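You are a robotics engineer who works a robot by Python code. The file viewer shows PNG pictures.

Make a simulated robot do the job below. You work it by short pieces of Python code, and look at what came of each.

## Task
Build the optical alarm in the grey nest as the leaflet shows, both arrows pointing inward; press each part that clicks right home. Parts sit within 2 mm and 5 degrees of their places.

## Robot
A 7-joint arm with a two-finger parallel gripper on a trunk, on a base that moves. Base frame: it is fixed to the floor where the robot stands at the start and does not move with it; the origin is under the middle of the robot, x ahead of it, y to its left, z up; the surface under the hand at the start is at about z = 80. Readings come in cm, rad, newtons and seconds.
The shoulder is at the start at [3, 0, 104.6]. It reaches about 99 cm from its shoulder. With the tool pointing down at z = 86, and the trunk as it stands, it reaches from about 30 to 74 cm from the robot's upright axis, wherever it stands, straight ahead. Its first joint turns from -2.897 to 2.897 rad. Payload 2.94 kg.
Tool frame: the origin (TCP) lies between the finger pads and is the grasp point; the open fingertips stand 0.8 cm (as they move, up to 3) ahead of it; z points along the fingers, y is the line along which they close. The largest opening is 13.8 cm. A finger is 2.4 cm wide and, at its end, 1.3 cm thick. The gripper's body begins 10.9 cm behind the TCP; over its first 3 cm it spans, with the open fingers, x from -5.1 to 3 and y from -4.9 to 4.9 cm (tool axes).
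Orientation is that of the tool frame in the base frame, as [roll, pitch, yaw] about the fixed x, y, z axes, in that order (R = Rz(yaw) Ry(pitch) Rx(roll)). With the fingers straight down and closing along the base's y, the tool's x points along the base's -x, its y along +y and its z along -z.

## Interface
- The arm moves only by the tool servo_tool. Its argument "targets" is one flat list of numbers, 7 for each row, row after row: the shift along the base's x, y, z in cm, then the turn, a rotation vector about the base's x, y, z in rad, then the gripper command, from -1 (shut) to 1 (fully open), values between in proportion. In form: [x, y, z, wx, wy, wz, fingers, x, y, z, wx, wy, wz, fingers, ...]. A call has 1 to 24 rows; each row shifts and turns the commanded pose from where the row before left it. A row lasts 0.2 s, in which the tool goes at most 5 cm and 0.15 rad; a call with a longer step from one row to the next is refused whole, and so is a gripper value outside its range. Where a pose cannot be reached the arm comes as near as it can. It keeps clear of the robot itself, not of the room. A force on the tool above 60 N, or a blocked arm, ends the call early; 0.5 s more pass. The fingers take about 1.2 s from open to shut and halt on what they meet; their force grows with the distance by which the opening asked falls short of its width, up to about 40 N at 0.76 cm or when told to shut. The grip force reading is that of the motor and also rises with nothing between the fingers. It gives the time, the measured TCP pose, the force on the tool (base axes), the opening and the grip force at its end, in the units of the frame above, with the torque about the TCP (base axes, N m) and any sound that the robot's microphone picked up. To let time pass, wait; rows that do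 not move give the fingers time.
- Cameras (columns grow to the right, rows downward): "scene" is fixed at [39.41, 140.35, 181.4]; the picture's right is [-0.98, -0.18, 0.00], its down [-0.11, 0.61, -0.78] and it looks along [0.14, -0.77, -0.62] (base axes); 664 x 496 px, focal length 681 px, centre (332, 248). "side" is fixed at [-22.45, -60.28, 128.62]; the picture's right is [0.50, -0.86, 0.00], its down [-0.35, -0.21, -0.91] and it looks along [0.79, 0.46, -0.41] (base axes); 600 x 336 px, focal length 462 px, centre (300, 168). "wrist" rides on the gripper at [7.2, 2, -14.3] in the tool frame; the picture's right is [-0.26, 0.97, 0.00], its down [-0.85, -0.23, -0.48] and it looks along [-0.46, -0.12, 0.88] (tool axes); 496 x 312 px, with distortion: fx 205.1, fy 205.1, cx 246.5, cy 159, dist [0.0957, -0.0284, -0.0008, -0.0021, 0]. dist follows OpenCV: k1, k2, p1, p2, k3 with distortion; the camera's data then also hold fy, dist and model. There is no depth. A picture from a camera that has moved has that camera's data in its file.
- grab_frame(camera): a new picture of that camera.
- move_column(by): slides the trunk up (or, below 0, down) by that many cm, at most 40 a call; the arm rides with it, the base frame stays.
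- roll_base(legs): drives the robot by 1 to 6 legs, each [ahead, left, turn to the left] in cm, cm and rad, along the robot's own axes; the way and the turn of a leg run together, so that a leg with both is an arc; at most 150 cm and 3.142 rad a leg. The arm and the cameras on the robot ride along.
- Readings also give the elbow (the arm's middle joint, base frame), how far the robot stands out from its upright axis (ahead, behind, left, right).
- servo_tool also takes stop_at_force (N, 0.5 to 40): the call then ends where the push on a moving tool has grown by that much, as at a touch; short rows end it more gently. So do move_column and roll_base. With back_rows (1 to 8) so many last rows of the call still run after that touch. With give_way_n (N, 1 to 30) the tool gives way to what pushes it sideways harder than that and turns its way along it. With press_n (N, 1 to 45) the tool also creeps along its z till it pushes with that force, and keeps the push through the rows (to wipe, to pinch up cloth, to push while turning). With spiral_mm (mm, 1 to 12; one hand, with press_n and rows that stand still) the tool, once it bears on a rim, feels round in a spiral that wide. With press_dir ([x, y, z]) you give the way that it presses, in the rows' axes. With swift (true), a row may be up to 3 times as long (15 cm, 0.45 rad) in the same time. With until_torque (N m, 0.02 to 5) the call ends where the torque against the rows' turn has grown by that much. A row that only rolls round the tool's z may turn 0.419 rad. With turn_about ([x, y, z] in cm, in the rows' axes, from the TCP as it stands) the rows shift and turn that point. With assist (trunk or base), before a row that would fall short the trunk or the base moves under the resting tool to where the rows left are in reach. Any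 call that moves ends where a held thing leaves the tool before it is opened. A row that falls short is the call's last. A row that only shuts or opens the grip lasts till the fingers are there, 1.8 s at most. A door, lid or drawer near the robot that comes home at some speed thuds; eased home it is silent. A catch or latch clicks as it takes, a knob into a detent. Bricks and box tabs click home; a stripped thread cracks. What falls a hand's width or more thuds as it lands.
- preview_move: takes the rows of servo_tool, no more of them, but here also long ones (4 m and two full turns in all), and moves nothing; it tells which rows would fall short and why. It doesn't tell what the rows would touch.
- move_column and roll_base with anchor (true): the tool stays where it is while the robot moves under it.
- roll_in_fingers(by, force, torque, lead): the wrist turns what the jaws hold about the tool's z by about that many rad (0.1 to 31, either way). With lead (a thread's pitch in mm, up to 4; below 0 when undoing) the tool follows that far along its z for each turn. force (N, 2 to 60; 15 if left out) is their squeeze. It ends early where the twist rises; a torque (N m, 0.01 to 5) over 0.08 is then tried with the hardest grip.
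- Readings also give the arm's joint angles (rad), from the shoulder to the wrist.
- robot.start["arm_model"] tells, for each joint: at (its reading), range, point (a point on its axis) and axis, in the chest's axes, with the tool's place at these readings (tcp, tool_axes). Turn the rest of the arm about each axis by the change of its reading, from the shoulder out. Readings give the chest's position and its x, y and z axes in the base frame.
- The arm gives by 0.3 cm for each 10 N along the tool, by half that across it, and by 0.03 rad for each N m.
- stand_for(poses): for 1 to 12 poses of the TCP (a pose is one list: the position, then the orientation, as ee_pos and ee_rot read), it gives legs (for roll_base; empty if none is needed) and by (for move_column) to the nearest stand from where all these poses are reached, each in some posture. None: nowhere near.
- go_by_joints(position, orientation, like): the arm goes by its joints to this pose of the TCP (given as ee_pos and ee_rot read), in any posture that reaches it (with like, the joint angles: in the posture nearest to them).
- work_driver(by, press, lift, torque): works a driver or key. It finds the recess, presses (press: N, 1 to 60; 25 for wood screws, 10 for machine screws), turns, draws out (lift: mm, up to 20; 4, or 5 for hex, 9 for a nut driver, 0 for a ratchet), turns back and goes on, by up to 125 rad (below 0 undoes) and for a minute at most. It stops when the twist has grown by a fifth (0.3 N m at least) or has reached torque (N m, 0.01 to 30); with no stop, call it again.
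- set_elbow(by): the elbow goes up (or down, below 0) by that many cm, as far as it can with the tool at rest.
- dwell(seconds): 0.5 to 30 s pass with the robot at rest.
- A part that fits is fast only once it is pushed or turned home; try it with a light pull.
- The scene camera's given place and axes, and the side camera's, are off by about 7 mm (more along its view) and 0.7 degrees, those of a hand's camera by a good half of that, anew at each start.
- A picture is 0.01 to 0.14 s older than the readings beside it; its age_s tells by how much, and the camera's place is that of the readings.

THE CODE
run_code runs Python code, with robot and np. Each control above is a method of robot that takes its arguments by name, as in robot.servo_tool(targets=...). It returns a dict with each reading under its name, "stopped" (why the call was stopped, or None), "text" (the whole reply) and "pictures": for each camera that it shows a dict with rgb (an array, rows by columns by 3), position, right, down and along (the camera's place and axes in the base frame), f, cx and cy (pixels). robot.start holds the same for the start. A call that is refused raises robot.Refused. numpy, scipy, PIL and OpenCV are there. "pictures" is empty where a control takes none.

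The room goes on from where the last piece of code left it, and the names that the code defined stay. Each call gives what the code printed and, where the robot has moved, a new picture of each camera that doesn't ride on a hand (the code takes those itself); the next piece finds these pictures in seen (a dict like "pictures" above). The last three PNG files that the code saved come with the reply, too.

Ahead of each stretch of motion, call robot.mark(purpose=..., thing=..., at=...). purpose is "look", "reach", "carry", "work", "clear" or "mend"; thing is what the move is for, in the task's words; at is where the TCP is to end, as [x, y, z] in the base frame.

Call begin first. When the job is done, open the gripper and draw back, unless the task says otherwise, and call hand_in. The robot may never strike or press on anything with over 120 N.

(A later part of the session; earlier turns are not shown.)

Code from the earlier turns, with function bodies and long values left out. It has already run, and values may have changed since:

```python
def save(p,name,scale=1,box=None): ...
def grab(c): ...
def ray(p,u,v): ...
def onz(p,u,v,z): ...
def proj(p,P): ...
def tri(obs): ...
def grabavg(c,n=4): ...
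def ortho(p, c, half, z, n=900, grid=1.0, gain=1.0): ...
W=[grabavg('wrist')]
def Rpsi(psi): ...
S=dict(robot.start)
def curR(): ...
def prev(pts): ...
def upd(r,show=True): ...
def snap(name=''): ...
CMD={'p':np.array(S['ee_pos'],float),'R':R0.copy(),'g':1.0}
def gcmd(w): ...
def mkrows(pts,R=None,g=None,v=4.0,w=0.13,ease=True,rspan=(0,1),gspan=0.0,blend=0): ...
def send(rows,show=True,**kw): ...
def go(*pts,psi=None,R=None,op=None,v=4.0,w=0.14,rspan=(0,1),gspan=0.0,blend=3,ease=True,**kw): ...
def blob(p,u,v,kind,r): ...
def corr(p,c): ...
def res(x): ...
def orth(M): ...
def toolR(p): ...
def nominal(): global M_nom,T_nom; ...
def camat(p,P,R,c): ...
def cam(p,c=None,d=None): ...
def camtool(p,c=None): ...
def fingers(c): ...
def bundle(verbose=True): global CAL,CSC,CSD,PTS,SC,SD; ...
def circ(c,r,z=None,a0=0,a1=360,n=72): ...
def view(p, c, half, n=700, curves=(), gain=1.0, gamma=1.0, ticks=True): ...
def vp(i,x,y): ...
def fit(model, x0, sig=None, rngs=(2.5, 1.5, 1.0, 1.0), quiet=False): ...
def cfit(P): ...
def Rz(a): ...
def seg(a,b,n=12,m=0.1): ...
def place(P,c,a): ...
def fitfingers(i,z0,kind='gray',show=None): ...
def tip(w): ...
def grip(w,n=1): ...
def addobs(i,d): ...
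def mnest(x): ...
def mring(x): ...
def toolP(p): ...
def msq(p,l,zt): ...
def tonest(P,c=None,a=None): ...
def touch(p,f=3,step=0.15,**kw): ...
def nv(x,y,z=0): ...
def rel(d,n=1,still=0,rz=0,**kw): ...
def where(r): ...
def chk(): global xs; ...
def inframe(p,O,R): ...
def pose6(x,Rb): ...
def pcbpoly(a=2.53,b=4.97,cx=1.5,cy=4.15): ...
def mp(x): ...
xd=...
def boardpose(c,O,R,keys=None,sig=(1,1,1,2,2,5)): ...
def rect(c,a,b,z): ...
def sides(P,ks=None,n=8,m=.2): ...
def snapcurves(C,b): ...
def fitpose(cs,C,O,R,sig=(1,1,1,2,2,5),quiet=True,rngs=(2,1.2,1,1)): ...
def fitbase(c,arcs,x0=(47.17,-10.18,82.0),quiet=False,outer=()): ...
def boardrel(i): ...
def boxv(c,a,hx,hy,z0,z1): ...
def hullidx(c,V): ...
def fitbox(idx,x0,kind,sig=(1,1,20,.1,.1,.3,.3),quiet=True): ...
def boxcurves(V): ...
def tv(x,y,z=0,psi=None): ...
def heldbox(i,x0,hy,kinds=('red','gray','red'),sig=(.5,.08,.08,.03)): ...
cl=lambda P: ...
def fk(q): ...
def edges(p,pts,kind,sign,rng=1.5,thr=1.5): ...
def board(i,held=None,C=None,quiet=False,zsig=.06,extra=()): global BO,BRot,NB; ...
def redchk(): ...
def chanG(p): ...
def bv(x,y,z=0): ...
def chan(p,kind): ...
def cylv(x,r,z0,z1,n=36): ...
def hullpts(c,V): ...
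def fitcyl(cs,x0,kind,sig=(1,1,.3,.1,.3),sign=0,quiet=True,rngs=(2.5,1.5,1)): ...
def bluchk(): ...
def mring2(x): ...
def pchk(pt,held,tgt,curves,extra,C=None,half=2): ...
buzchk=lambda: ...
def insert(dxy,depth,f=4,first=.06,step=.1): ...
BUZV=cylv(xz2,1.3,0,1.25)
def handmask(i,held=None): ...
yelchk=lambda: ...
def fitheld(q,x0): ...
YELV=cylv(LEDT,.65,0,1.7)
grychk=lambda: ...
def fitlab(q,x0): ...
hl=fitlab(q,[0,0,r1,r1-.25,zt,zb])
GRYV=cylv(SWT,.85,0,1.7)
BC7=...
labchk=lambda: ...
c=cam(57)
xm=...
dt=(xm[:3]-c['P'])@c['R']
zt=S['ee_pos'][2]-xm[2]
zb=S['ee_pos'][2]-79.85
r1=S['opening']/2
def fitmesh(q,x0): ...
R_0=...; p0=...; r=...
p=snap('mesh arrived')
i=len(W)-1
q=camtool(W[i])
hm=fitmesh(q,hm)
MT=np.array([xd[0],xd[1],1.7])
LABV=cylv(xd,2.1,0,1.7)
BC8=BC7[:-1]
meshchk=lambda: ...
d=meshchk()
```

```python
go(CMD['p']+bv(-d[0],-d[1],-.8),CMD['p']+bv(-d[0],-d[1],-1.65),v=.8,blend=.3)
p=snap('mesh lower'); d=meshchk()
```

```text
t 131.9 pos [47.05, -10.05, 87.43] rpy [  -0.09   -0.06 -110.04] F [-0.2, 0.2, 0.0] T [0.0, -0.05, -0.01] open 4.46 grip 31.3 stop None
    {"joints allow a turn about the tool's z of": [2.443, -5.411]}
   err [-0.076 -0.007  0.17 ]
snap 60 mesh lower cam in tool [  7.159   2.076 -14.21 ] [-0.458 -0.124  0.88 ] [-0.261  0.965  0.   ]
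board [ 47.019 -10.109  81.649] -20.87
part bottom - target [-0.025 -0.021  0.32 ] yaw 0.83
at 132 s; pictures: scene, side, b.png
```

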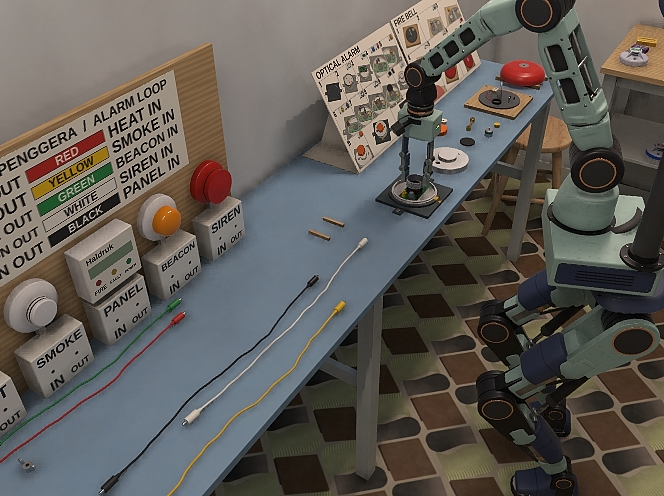

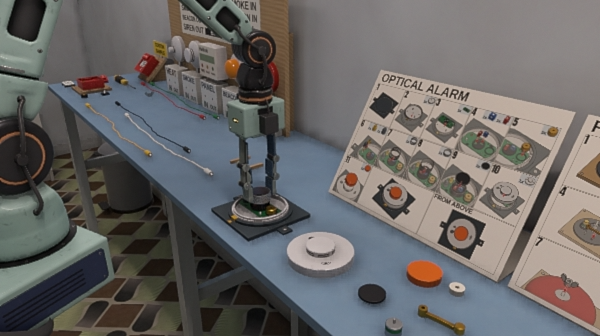

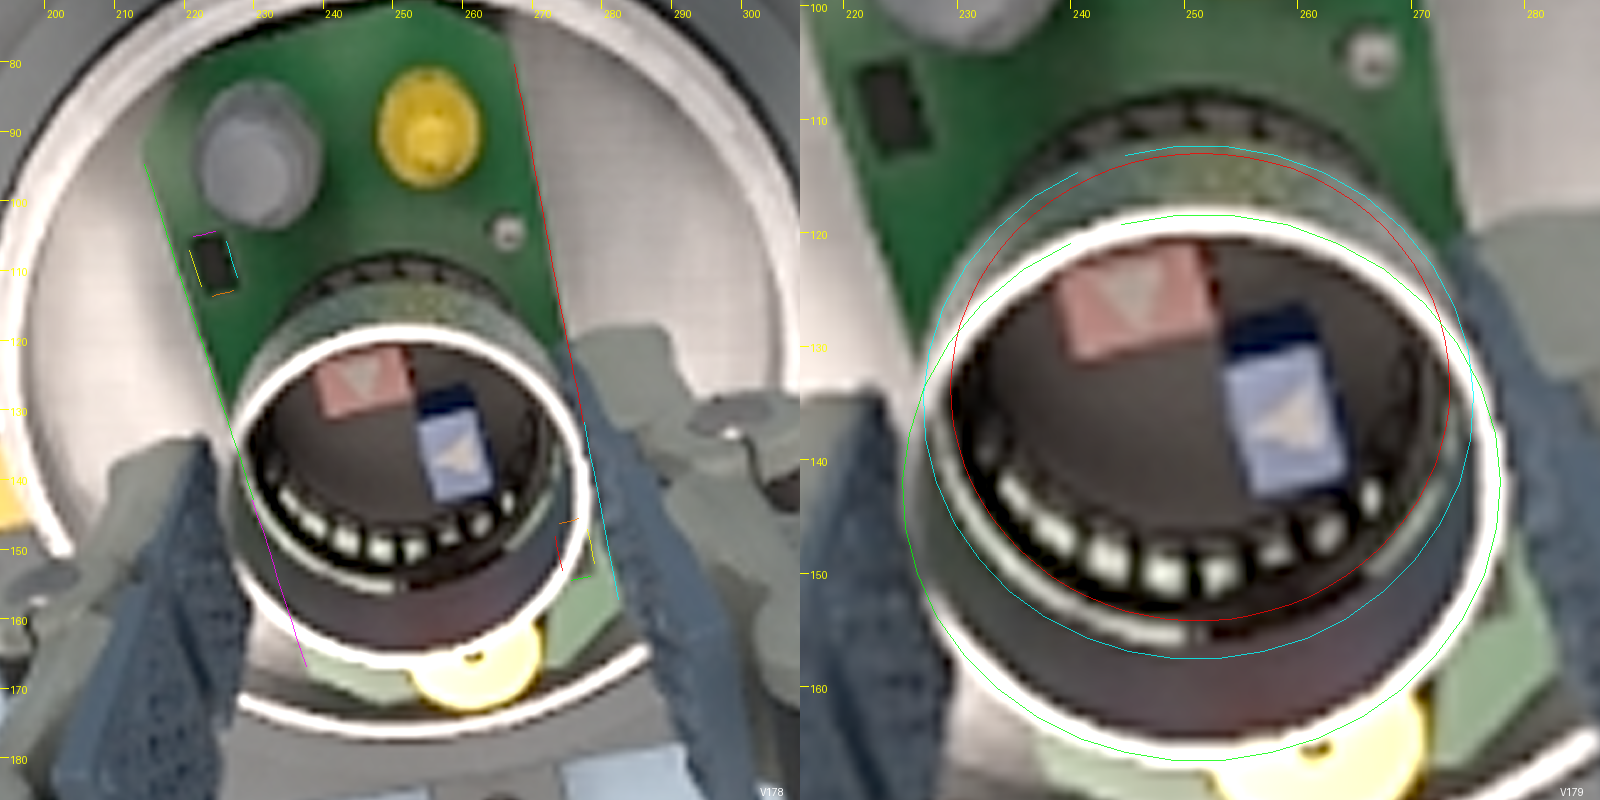

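```python
g=CMD['g']
r=send([list(bv(.015,.01,-.15))+[0,0,0,g]]+[[0,0,-.15,0,0,0,g]]*3+[[0,0,-.3,0,0,0,g]]*4+[[0,0,-.15,0,0,0,g]]*6,stop_at_force=4); CMD['p']=np.array(S['ee_pos'])
p=snap('mesh in'); d=meshchk()
```

```text
t 134.8 pos [47.22, -10.03, 85.34] rpy [   0.02    0.   -109.93] F [0.9, 0.5, -0.8] T [0.02, -0.04, -0.03] open 4.46 grip 31.3 stop stopped in row 12: the force on the tool changed by as much as was asked; the commanded pose now lies on the row's line, as far along as the tool got
    {"joints allow a turn about the tool's z of": [2.443, -5.411], 'stopped in row 12': "the force on the tool changed by as much as was asked; the commanded pose now lies on the row's line, as far along as the tool got"}
snap 61 mesh in cam in tool [  7.385   1.892 -14.429] [-0.46  -0.126  0.879] [-0.262  0.965  0.001]
board [ 47.158 -10.127  81.51 ] -21.1
part bottom - target [-0.025  0.057 -1.605] yaw 1.18
at 135 s; pictures: scene, side, b.png
```

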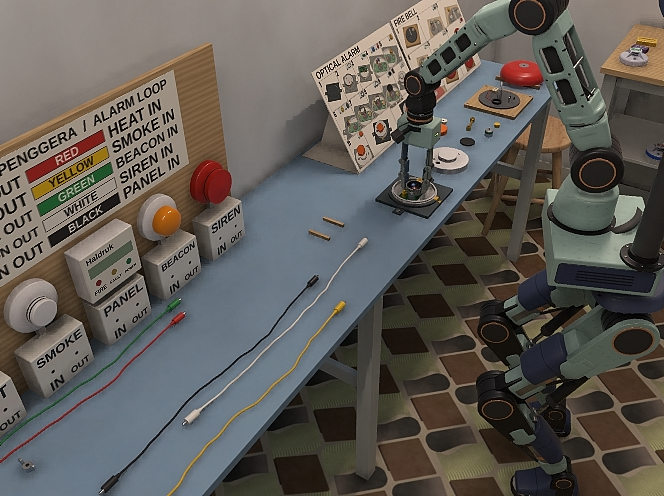

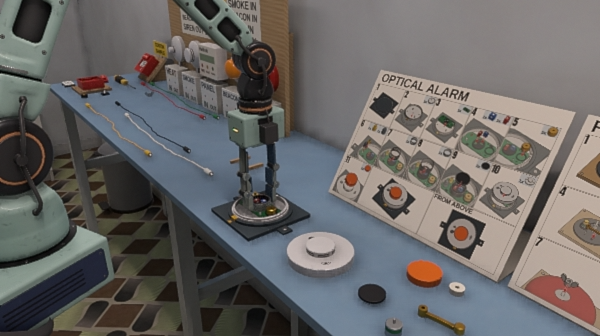

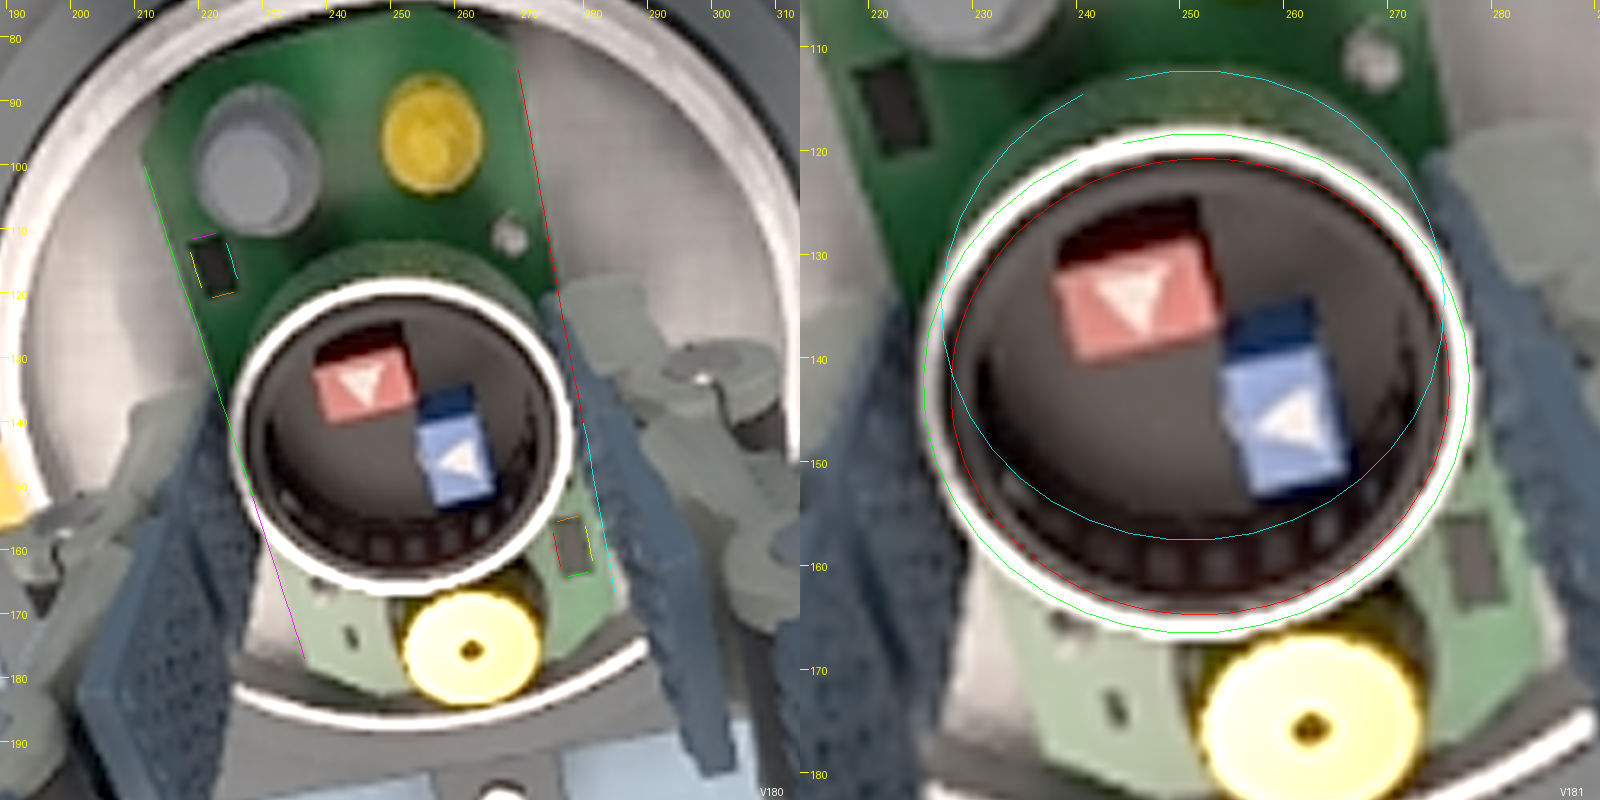

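```python
robot.mark(purpose='work',thing='mesh ring',at=[47.2,-10.1,85.3])
r=touch(CMD['p']+[0,0,-0.7],8,0.2)
robot.mark(purpose='clear',thing='mesh ring',at=[47.2,-10.1,88.5])
grip(5.3)
l0,e=tri([(cam(0),127/3,266/3),(cam(27),232/3,757/3),(SD,190+910/5,120+868/5)]); print(l0,e)
xlid=fitcyl([0,27,SD],[l0[0],l0[1],2.25,80.2,80.45],'gray',quiet=False); print(xlid)
l1,e=tri([(cam(0),148/3,416/3),(cam(6),86/3,825/3),(SD,190+1173/5,120+767/5)]); print(l1,e)
xcap=fitcyl([0,2,6,7,SD],[l1[0],l1[1],3,79.85,81],'blue',quiet=False); print(xcap)
save(np.vstack([np.hstack([view(c,[*x[:2],80.3],x[2]+1.2,550,[circ(x,x[2],x[3]),circ(x,x[2],x[4])] if k else [],gain=1.5,gamma=.7) for c,k in cc]) for x,cc in[(xlid,[(SD,0),(cam(27),0),(cam(27),1)]),(xcap,[(SD,1),(cam(6),1),(cam(51),1)])]]),'a.png')
```

```text
t 136.0 pos [47.22, -10.03, 85.34] rpy [   0.02    0.   -109.93] F [0.2, -0.3, 0.8] T [0.0, -0.03, 0.02] open 4.46 grip 31.5 stop stopped in row 4: the force on the tool changed by as much as was asked; the commanded pose now lies on the row's line, as far along as the tool got
    {"joints allow a turn about the tool's z of": [2.443, -5.411], 'stopped in row 4': "the force on the tool changed by as much as was asked; the commanded pose now lies on the row's line, as far along as the tool got"}
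STOPPED stopped in row 4: the force on the tool changed by as much as was asked; the commanded pose now lies on the row's line, as far along as the tool got
t 137.0 pos [47.21, -10.03, 85.35] rpy [   0.02    0.   -109.93] F [0.0, 0.4, -0.2] T [-0.03, 0.01, 0.02] open 5.25 grip 0.1 stop None
    {'mean force': [-0.02, 0.23, 0.17], "joints allow a turn about the tool's z of": [2.443, -5.411]}
[ 34.162 -40.362  80.486] [array([0.4, 0.5]), array([-0.2,  1.1]), array([-0.8,  0.6])]
fit [ 34.236 -40.377   2.205  80.267  80.702] [(18, -0.09, 0.18), (20, 0.09, 0.19), (18, 0.31, 0.27), (20, -0.1, 0.31), (19, -0.51, 0.44), (19, 0.11, 0.35)]
fit [ 34.236 -40.377   2.205  80.268  80.701] [(18, -0.1, 0.17), (20, 0.1, 0.19), (18, 0.35, 0.29), (20, -0.1, 0.3), (19, -0.51, 0.43), (19, 0.1, 0.35)]
[ 34.236 -40.377   2.205  80.268  80.701]
[ 43.175 -46.191  80.665] [array([0.1, 0.5]), array([-0.4,  0.7]), array([-0.7,  0.8])]
fit [ 43.26  -46.127   2.835  79.864  81.22 ] [(17, -0.2, 0.26), (19, 0.13, 0.13), (19, 0.07, 0.21), (19, -0.28, 0.14), (18, -0.05, 0.1), (20, 0.05, 0.1), (18, 0.14, 0.15), (11, -0.25, 0.12), (9, -0.77, 0.44), (18, 0.71, 0.39)]
fit [ 43.26  -46.126   2.836  79.865  81.22 ] [(17, -0.2, 0.28), (19, 0.13, 0.13), (19, 0.08, 0.21), (19, -0.27, 0.14), (18, -0.07, 0.1), (20, 0.05, 0.1), (18, 0.14, 0.14), (11, -0.24, 0.12), (9, -0.77, 0.44), (18, 0.71, 0.39)]
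[ 43.26  -46.126   2.836  79.865  81.22 ]
at 137 s; pictures: scene, side, a.png
```

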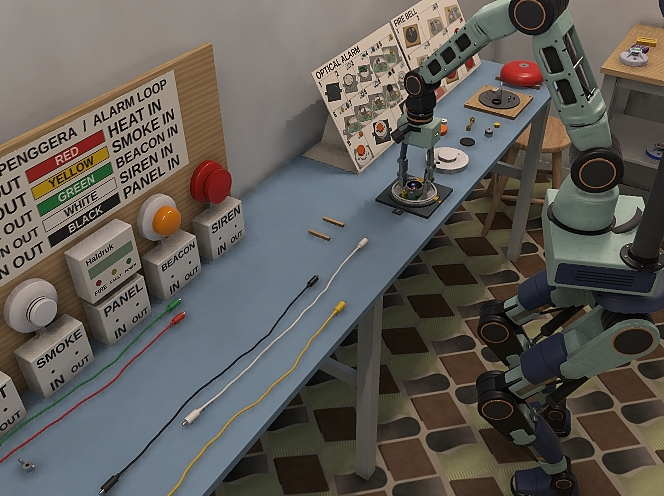

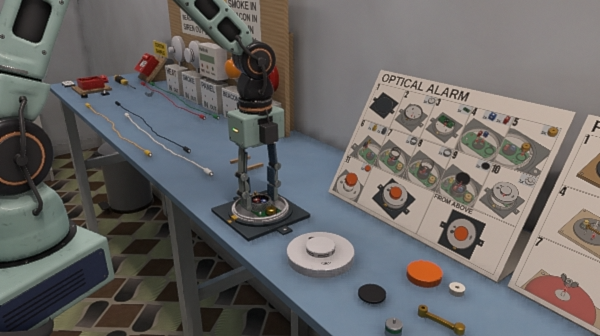

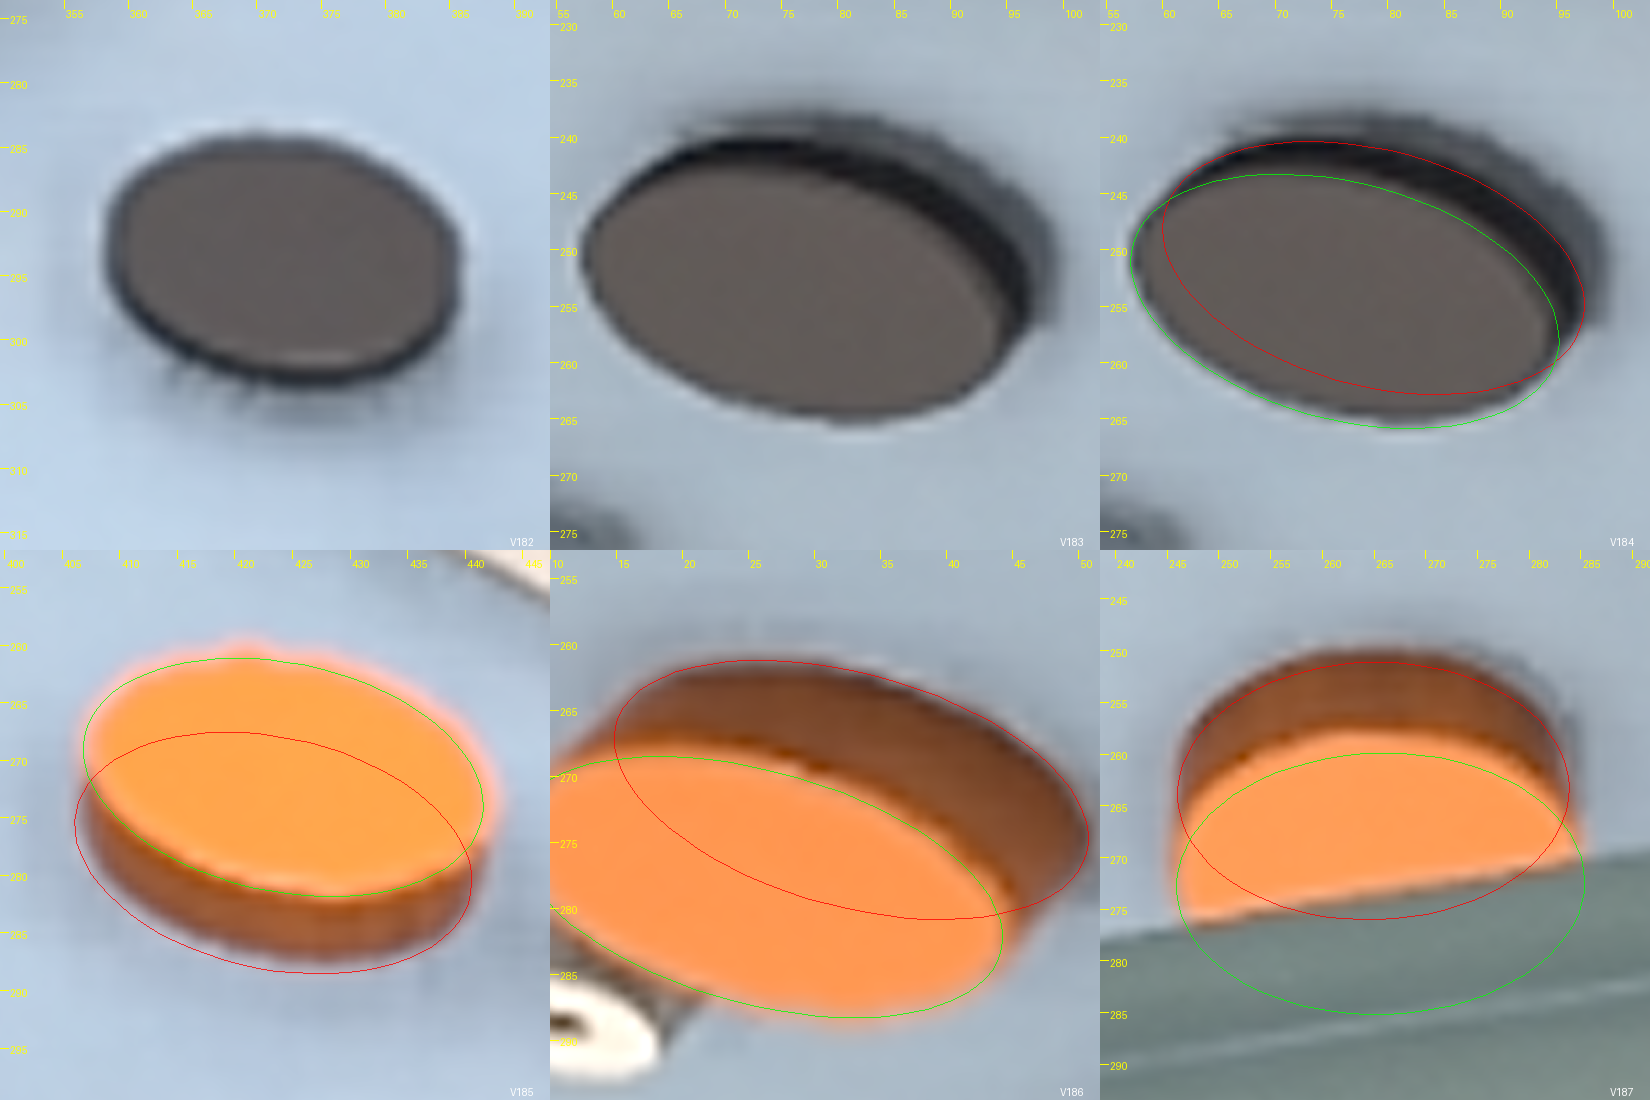

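```python
import inspect
sc=corr(grabavg('scene'),CSC); sd=corr(grabavg('side'),CSD)
save(sc,'a.png',2); save(sd,'b.png',2)
print([(i,w.get('name')) for i,w in enumerate(W)][:5])
```

```text
[(0, 'start'), (1, 'after drive'), (2, 'mid'), (3, 'over base'), (4, 'base near')]
at 137 s; pictures: a.png, b.png
```

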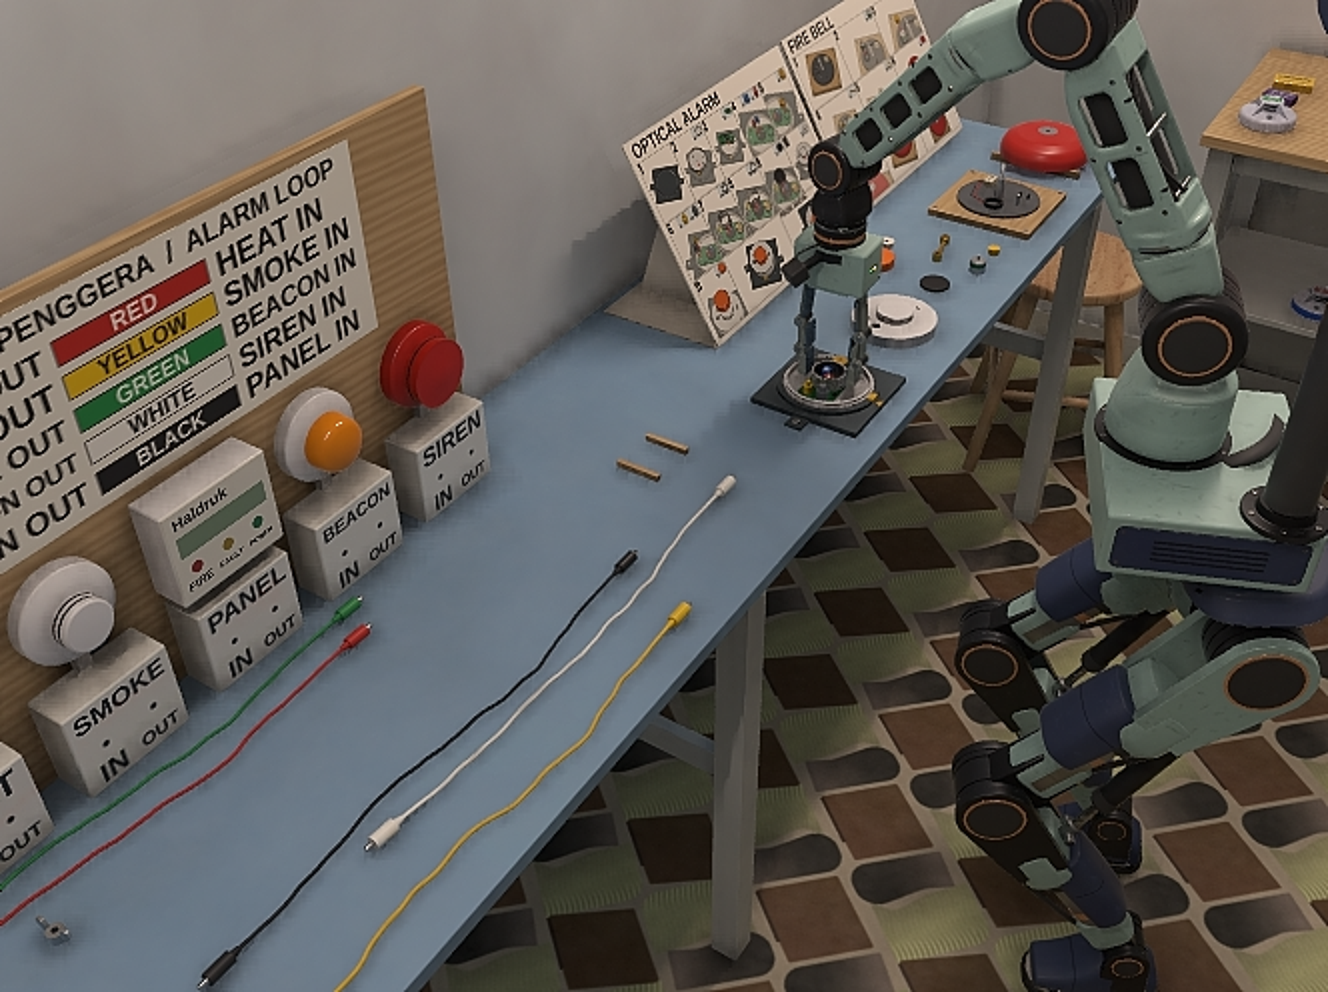

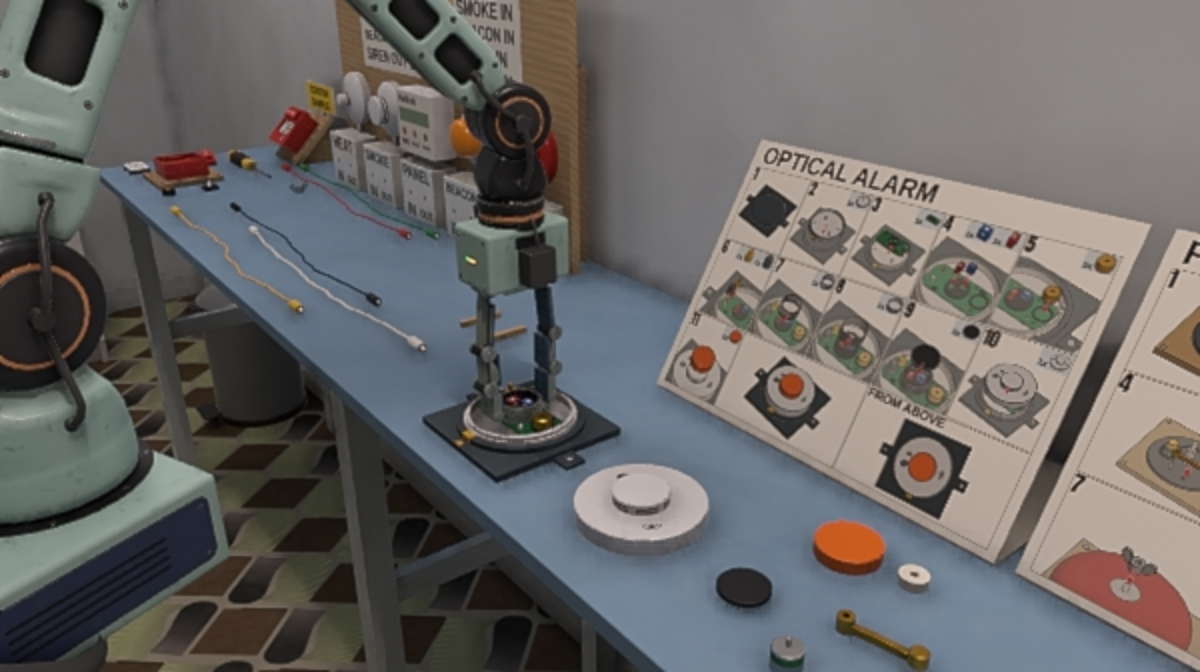

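```python
print([(i,w.get('name'),np.round(w['S']['ee_pos'],1).tolist()) for i,w in enumerate(W)])
save(np.hstack([view(sd,[34.24,-40.38,80.4],3.5,700,gain=1.5,gamma=.6),view(sd,[39.4,-28.8,81],7,700)]),'a.png')
save(sd,'b.png',6,(325,150,545,270))
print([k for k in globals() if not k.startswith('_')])
```

```text
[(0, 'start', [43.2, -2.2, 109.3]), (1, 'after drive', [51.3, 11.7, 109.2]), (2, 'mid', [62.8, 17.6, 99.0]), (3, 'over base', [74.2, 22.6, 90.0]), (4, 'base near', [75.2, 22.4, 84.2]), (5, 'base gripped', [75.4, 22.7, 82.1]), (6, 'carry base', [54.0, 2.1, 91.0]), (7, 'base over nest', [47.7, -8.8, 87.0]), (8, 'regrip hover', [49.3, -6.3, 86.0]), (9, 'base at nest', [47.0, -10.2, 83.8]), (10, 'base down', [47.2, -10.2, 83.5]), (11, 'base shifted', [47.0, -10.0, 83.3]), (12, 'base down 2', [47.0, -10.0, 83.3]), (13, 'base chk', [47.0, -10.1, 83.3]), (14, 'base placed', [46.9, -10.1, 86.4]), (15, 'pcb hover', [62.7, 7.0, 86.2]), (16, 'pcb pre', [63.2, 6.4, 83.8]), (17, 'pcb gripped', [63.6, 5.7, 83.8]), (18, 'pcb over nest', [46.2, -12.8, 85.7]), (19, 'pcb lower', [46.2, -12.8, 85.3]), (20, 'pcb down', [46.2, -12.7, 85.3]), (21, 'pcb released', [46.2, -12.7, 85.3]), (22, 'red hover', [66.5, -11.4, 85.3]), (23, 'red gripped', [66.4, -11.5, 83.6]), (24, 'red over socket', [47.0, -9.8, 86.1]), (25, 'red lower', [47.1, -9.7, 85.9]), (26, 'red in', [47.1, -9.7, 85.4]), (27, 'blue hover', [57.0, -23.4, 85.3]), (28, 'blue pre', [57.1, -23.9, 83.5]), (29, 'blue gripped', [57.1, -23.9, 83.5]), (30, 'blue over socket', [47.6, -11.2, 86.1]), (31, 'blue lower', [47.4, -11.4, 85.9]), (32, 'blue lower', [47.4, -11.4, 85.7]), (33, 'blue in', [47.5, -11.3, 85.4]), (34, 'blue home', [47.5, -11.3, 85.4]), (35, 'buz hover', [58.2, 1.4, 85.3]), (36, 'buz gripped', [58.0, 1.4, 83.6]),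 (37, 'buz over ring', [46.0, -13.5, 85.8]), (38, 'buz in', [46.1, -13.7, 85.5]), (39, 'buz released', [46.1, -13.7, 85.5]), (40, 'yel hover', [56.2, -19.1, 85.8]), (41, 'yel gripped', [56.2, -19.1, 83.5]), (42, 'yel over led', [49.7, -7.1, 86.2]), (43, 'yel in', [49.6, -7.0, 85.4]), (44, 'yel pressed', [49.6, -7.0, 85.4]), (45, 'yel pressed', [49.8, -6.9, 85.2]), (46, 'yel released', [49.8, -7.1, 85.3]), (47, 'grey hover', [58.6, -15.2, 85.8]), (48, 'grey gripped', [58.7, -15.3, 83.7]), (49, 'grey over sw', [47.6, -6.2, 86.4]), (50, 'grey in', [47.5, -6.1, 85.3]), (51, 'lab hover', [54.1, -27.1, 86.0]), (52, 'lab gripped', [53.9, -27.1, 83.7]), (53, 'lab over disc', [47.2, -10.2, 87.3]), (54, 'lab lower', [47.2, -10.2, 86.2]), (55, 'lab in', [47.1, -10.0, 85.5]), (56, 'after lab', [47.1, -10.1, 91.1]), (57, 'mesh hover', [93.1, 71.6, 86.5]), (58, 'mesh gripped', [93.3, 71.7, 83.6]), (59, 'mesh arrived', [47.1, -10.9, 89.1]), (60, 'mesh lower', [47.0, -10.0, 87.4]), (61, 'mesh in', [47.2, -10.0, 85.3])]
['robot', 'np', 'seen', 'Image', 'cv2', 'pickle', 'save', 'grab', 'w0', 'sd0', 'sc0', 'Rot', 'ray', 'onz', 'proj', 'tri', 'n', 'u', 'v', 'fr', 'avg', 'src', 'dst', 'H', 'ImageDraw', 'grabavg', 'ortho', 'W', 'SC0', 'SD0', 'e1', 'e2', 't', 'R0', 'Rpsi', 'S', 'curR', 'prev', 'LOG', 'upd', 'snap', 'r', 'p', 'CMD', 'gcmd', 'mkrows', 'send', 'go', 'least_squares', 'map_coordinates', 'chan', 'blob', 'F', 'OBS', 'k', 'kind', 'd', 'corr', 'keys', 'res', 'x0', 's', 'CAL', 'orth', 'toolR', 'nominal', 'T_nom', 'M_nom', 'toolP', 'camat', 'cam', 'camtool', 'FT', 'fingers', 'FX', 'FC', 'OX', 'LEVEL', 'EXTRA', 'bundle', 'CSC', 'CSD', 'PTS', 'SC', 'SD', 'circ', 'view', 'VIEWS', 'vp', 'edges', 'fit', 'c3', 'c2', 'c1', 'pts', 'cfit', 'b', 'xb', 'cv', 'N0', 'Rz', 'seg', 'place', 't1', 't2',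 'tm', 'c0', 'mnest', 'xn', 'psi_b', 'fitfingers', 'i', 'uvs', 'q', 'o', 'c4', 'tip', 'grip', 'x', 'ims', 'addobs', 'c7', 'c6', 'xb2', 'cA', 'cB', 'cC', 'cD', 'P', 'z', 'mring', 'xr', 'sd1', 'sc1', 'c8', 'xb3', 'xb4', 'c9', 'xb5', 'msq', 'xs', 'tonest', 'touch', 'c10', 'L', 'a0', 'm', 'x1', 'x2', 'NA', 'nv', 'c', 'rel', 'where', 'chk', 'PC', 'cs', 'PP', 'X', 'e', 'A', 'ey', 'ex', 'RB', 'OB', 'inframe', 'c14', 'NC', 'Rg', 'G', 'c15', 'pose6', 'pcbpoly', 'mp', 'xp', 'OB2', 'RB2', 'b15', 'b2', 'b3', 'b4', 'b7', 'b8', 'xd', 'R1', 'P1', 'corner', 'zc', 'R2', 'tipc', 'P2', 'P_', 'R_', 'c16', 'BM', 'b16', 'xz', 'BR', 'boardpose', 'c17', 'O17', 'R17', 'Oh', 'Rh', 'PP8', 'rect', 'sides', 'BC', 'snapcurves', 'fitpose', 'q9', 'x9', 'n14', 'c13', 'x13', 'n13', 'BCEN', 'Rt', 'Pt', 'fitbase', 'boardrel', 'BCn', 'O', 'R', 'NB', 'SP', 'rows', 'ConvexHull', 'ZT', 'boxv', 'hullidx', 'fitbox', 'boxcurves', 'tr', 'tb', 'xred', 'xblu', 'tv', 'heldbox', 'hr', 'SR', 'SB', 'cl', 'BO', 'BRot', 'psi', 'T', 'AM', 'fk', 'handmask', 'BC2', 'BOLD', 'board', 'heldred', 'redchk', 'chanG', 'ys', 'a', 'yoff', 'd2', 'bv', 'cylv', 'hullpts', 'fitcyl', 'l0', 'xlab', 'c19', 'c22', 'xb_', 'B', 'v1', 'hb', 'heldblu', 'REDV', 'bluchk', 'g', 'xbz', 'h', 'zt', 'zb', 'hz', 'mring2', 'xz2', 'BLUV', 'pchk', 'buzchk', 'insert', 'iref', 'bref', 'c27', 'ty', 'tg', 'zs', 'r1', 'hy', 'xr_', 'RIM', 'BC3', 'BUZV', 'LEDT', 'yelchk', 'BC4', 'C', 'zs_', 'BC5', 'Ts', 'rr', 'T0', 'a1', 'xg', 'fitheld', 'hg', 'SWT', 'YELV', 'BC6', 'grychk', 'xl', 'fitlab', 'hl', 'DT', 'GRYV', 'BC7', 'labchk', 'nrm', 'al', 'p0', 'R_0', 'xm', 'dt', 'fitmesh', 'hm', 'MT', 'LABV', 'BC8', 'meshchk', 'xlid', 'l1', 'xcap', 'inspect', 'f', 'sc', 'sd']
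at 137 s; pictures: a.png, b.png
```

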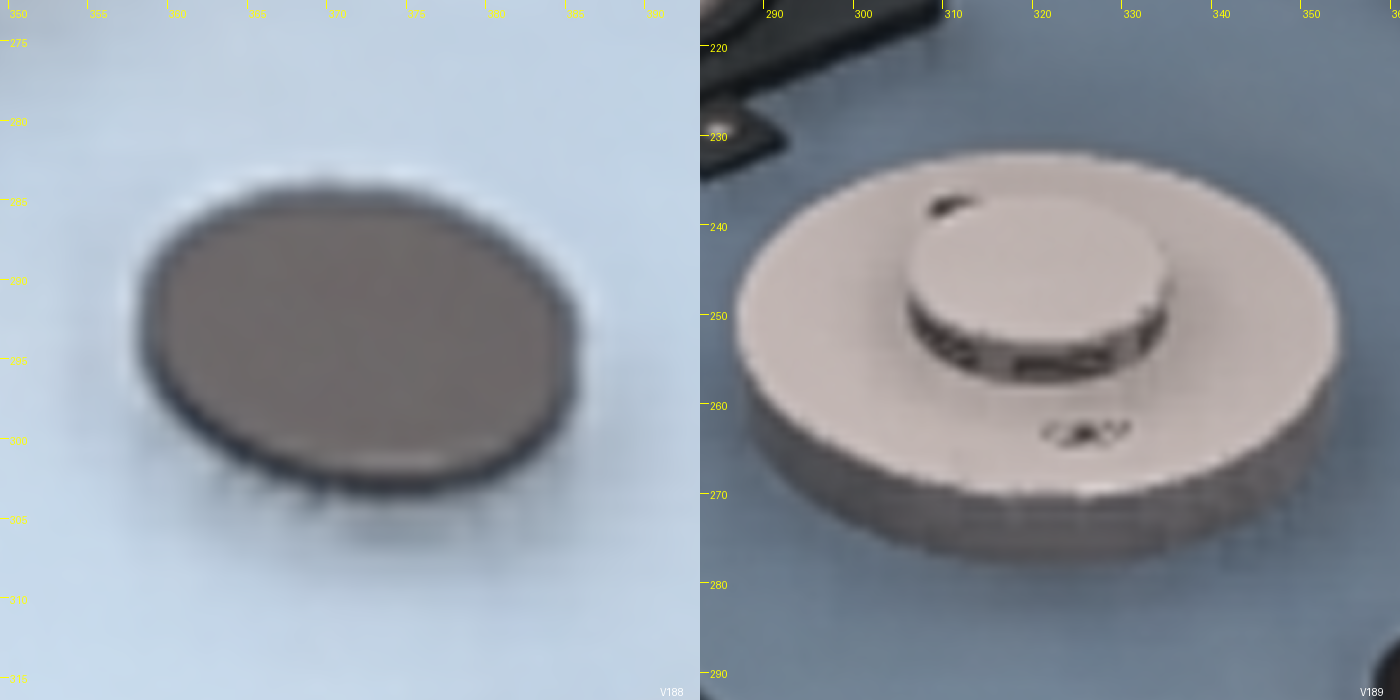

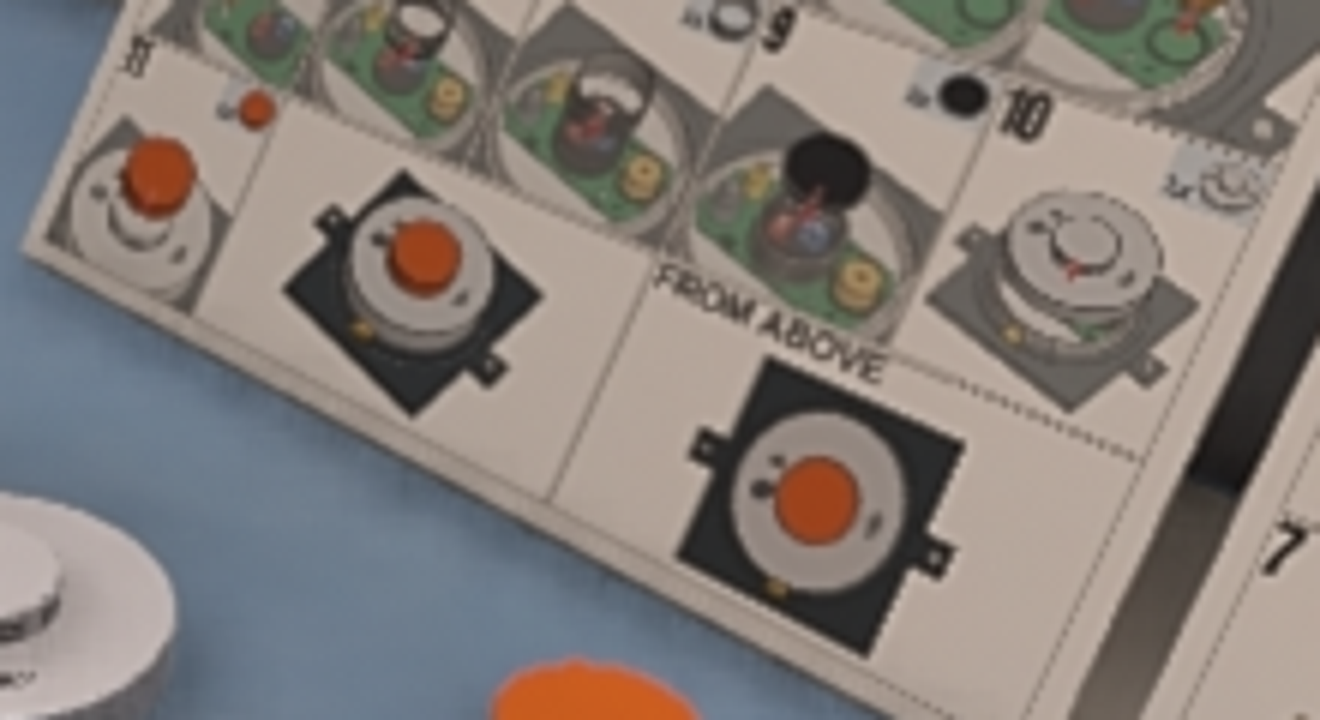

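```python
robot.mark(purpose='reach',thing='black lid',at=[34.24,-40.38,83.25])
p=CMD['p']
go(p+[0,0,3.4],[35.2,-38.2,88.6],[34.24,-40.38,85.4],psi=-110.5,op=5.6,blend=2,gspan=.6)
snap('lid hover'); i=len(W)-1; W[i]['mask']=handmask(i); c=cam(i)
x=fitcyl([c,SD],xlid,'dark' if False else 'gray',quiet=False) if False else None
save(W[i],'a.png',2.5)
save(view(c,[34.24,-40.38,80.4],3.5,900,[circ(xlid,xlid[2],xlid[3]),circ(xlid,xlid[2],xlid[4]),circ(xlid,1.78,79.85)],gain=1.5,gamma=.6),'b.png')
```

```text
t 139.8 pos [34.26, -40.62, 85.17] rpy [  -0.03    0.23 -110.33] F [-0.5, -0.5, 0.2] T [-0.01, 0.02, -0.03] open 5.61 grip 0.0 stop None
    {"joints allow a turn about the tool's z of": [2.793, -4.538]}
   err [ 0.02 -0.24 -0.23]
snap 62 lid hover cam in tool [  7.395   1.891 -14.452] [-0.46  -0.125  0.879] [-0.261  0.965  0.001]
at 140 s; pictures: scene, side, a.png, b.png
```

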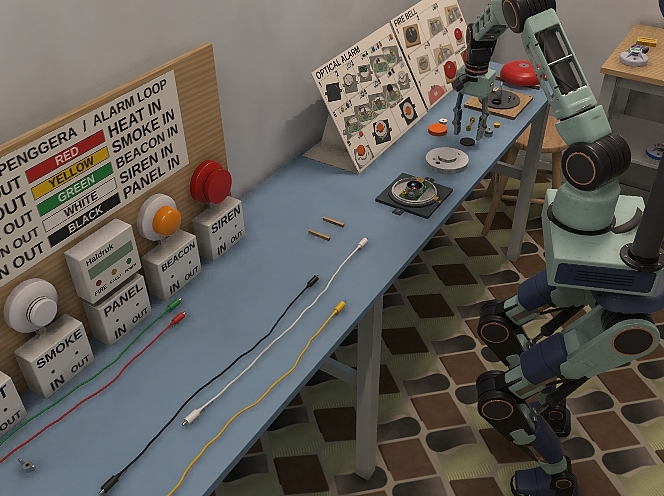

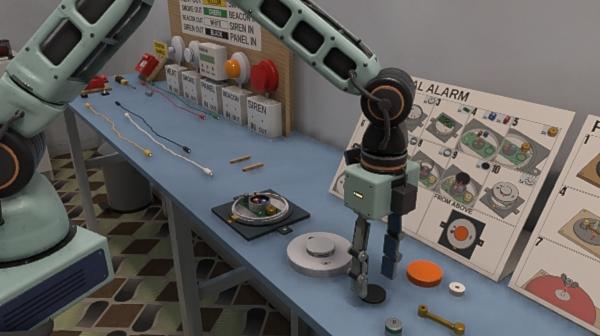

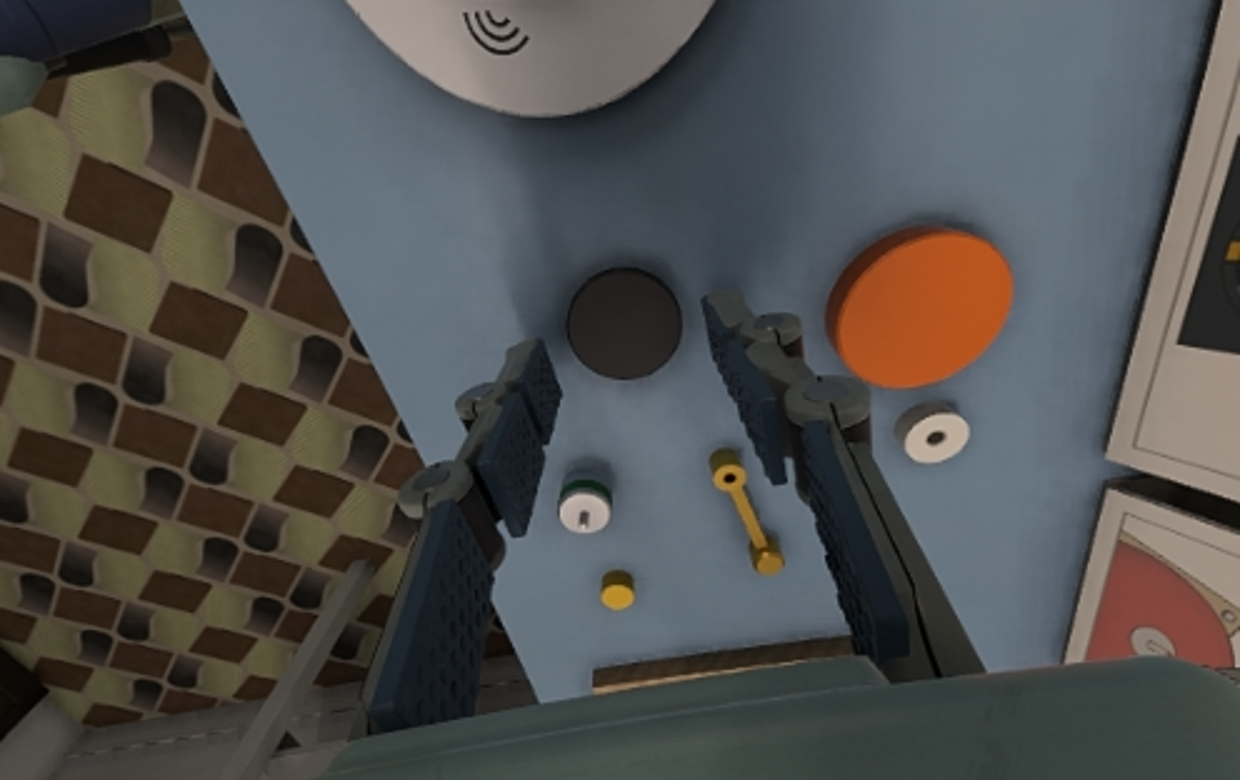

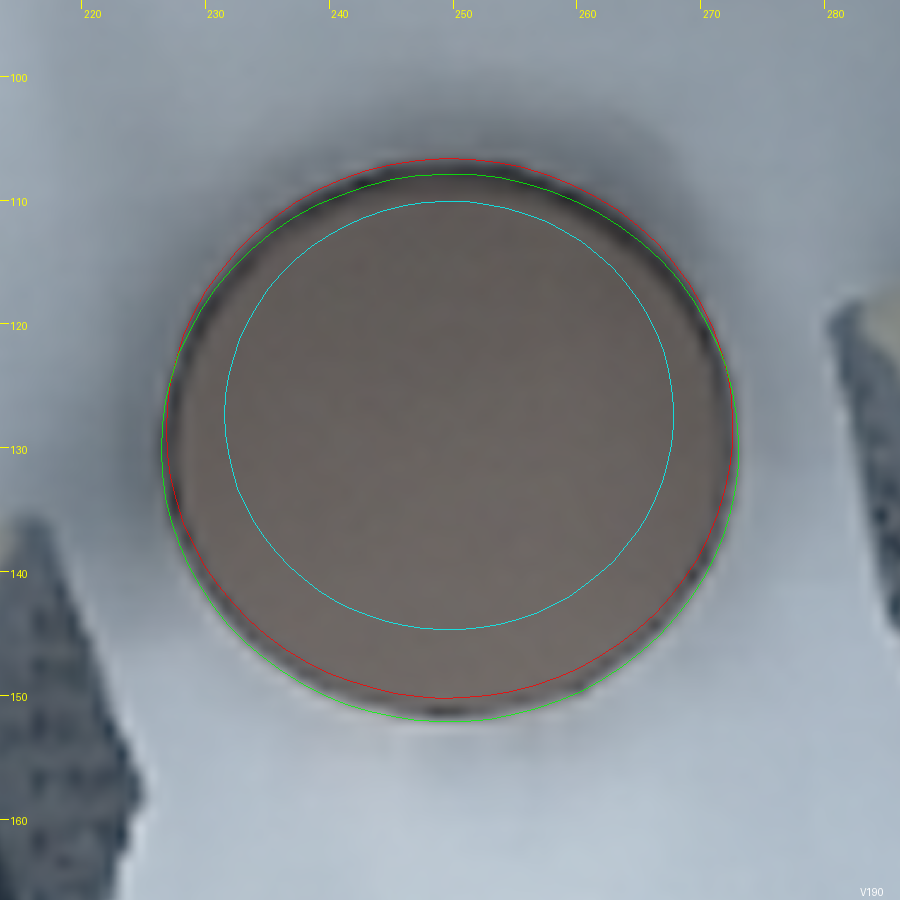

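```python
x=fitcyl([c,SD],xlid,'gray',quiet=False,sig=(1,1,.3,.3,.3)); print(x)
x2=fitcyl([c,SD,cam(51),cam(27)],xlid,'gray',quiet=False,sig=(1,1,.3,.3,.3)); print(x2)
cv=[circ(x,x[2],x[3]),circ(x,x[2],x[4]),circ(x,1.78,79.85)]
save(np.vstack([np.hstack([view(q,[34.24,-40.38,80.4],3.2,450,k,gain=1.5,gamma=.6) for q in (SD,SC,cam(51),cam(27))]) for k in ([],cv)]),'a.png')
print(robot.grab_frame(camera='wrist')['ee_pos'],toolP(W[62]))
print(hm,r1,hl)
```

```text
fit [ 34.25  -40.382   2.204  80.374  80.712] [(16, 0.09, 0.15), (22, -0.09, 0.19), (19, -0.0, 0.32), (19, 0.09, 0.3)]
fit [ 34.25  -40.382   2.204  80.373  80.715] [(16, 0.1, 0.15), (22, -0.1, 0.19), (19, -0.01, 0.33), (19, 0.09, 0.3)]
[ 34.25  -40.382   2.204  80.373  80.715]
fit [ 34.249 -40.377   2.192  80.244  80.707] [(16, -0.08, 0.14), (22, 0.11, 0.16), (19, -0.48, 0.42), (19, 0.15, 0.32), (8, 0.21, 0.41), (7, -0.59, 0.23), (18, 0.21, 0.26), (20, -0.02, 0.36)]
fit [ 34.25  -40.377   2.192  80.244  80.706] [(16, -0.09, 0.14), (22, 0.11, 0.17), (19, -0.49, 0.42), (19, 0.14, 0.32), (8, 0.21, 0.42), (7, -0.59, 0.23), (18, 0.2, 0.26), (20, -0.01, 0.36)]
[ 34.25  -40.377   2.192  80.244  80.706]
Traceback (most recent call last):
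  File "code85", line 5, in <module>
    print(robot.grab_frame(camera='wrist')['ee_pos'],toolP(W[62]))
          ~~~~~~~~~~~~~~~~~~~~~~~~~~~~~~~~^^^^^^^^^^
KeyError: 'ee_pos'
at 140 s; pictures: a.png
```

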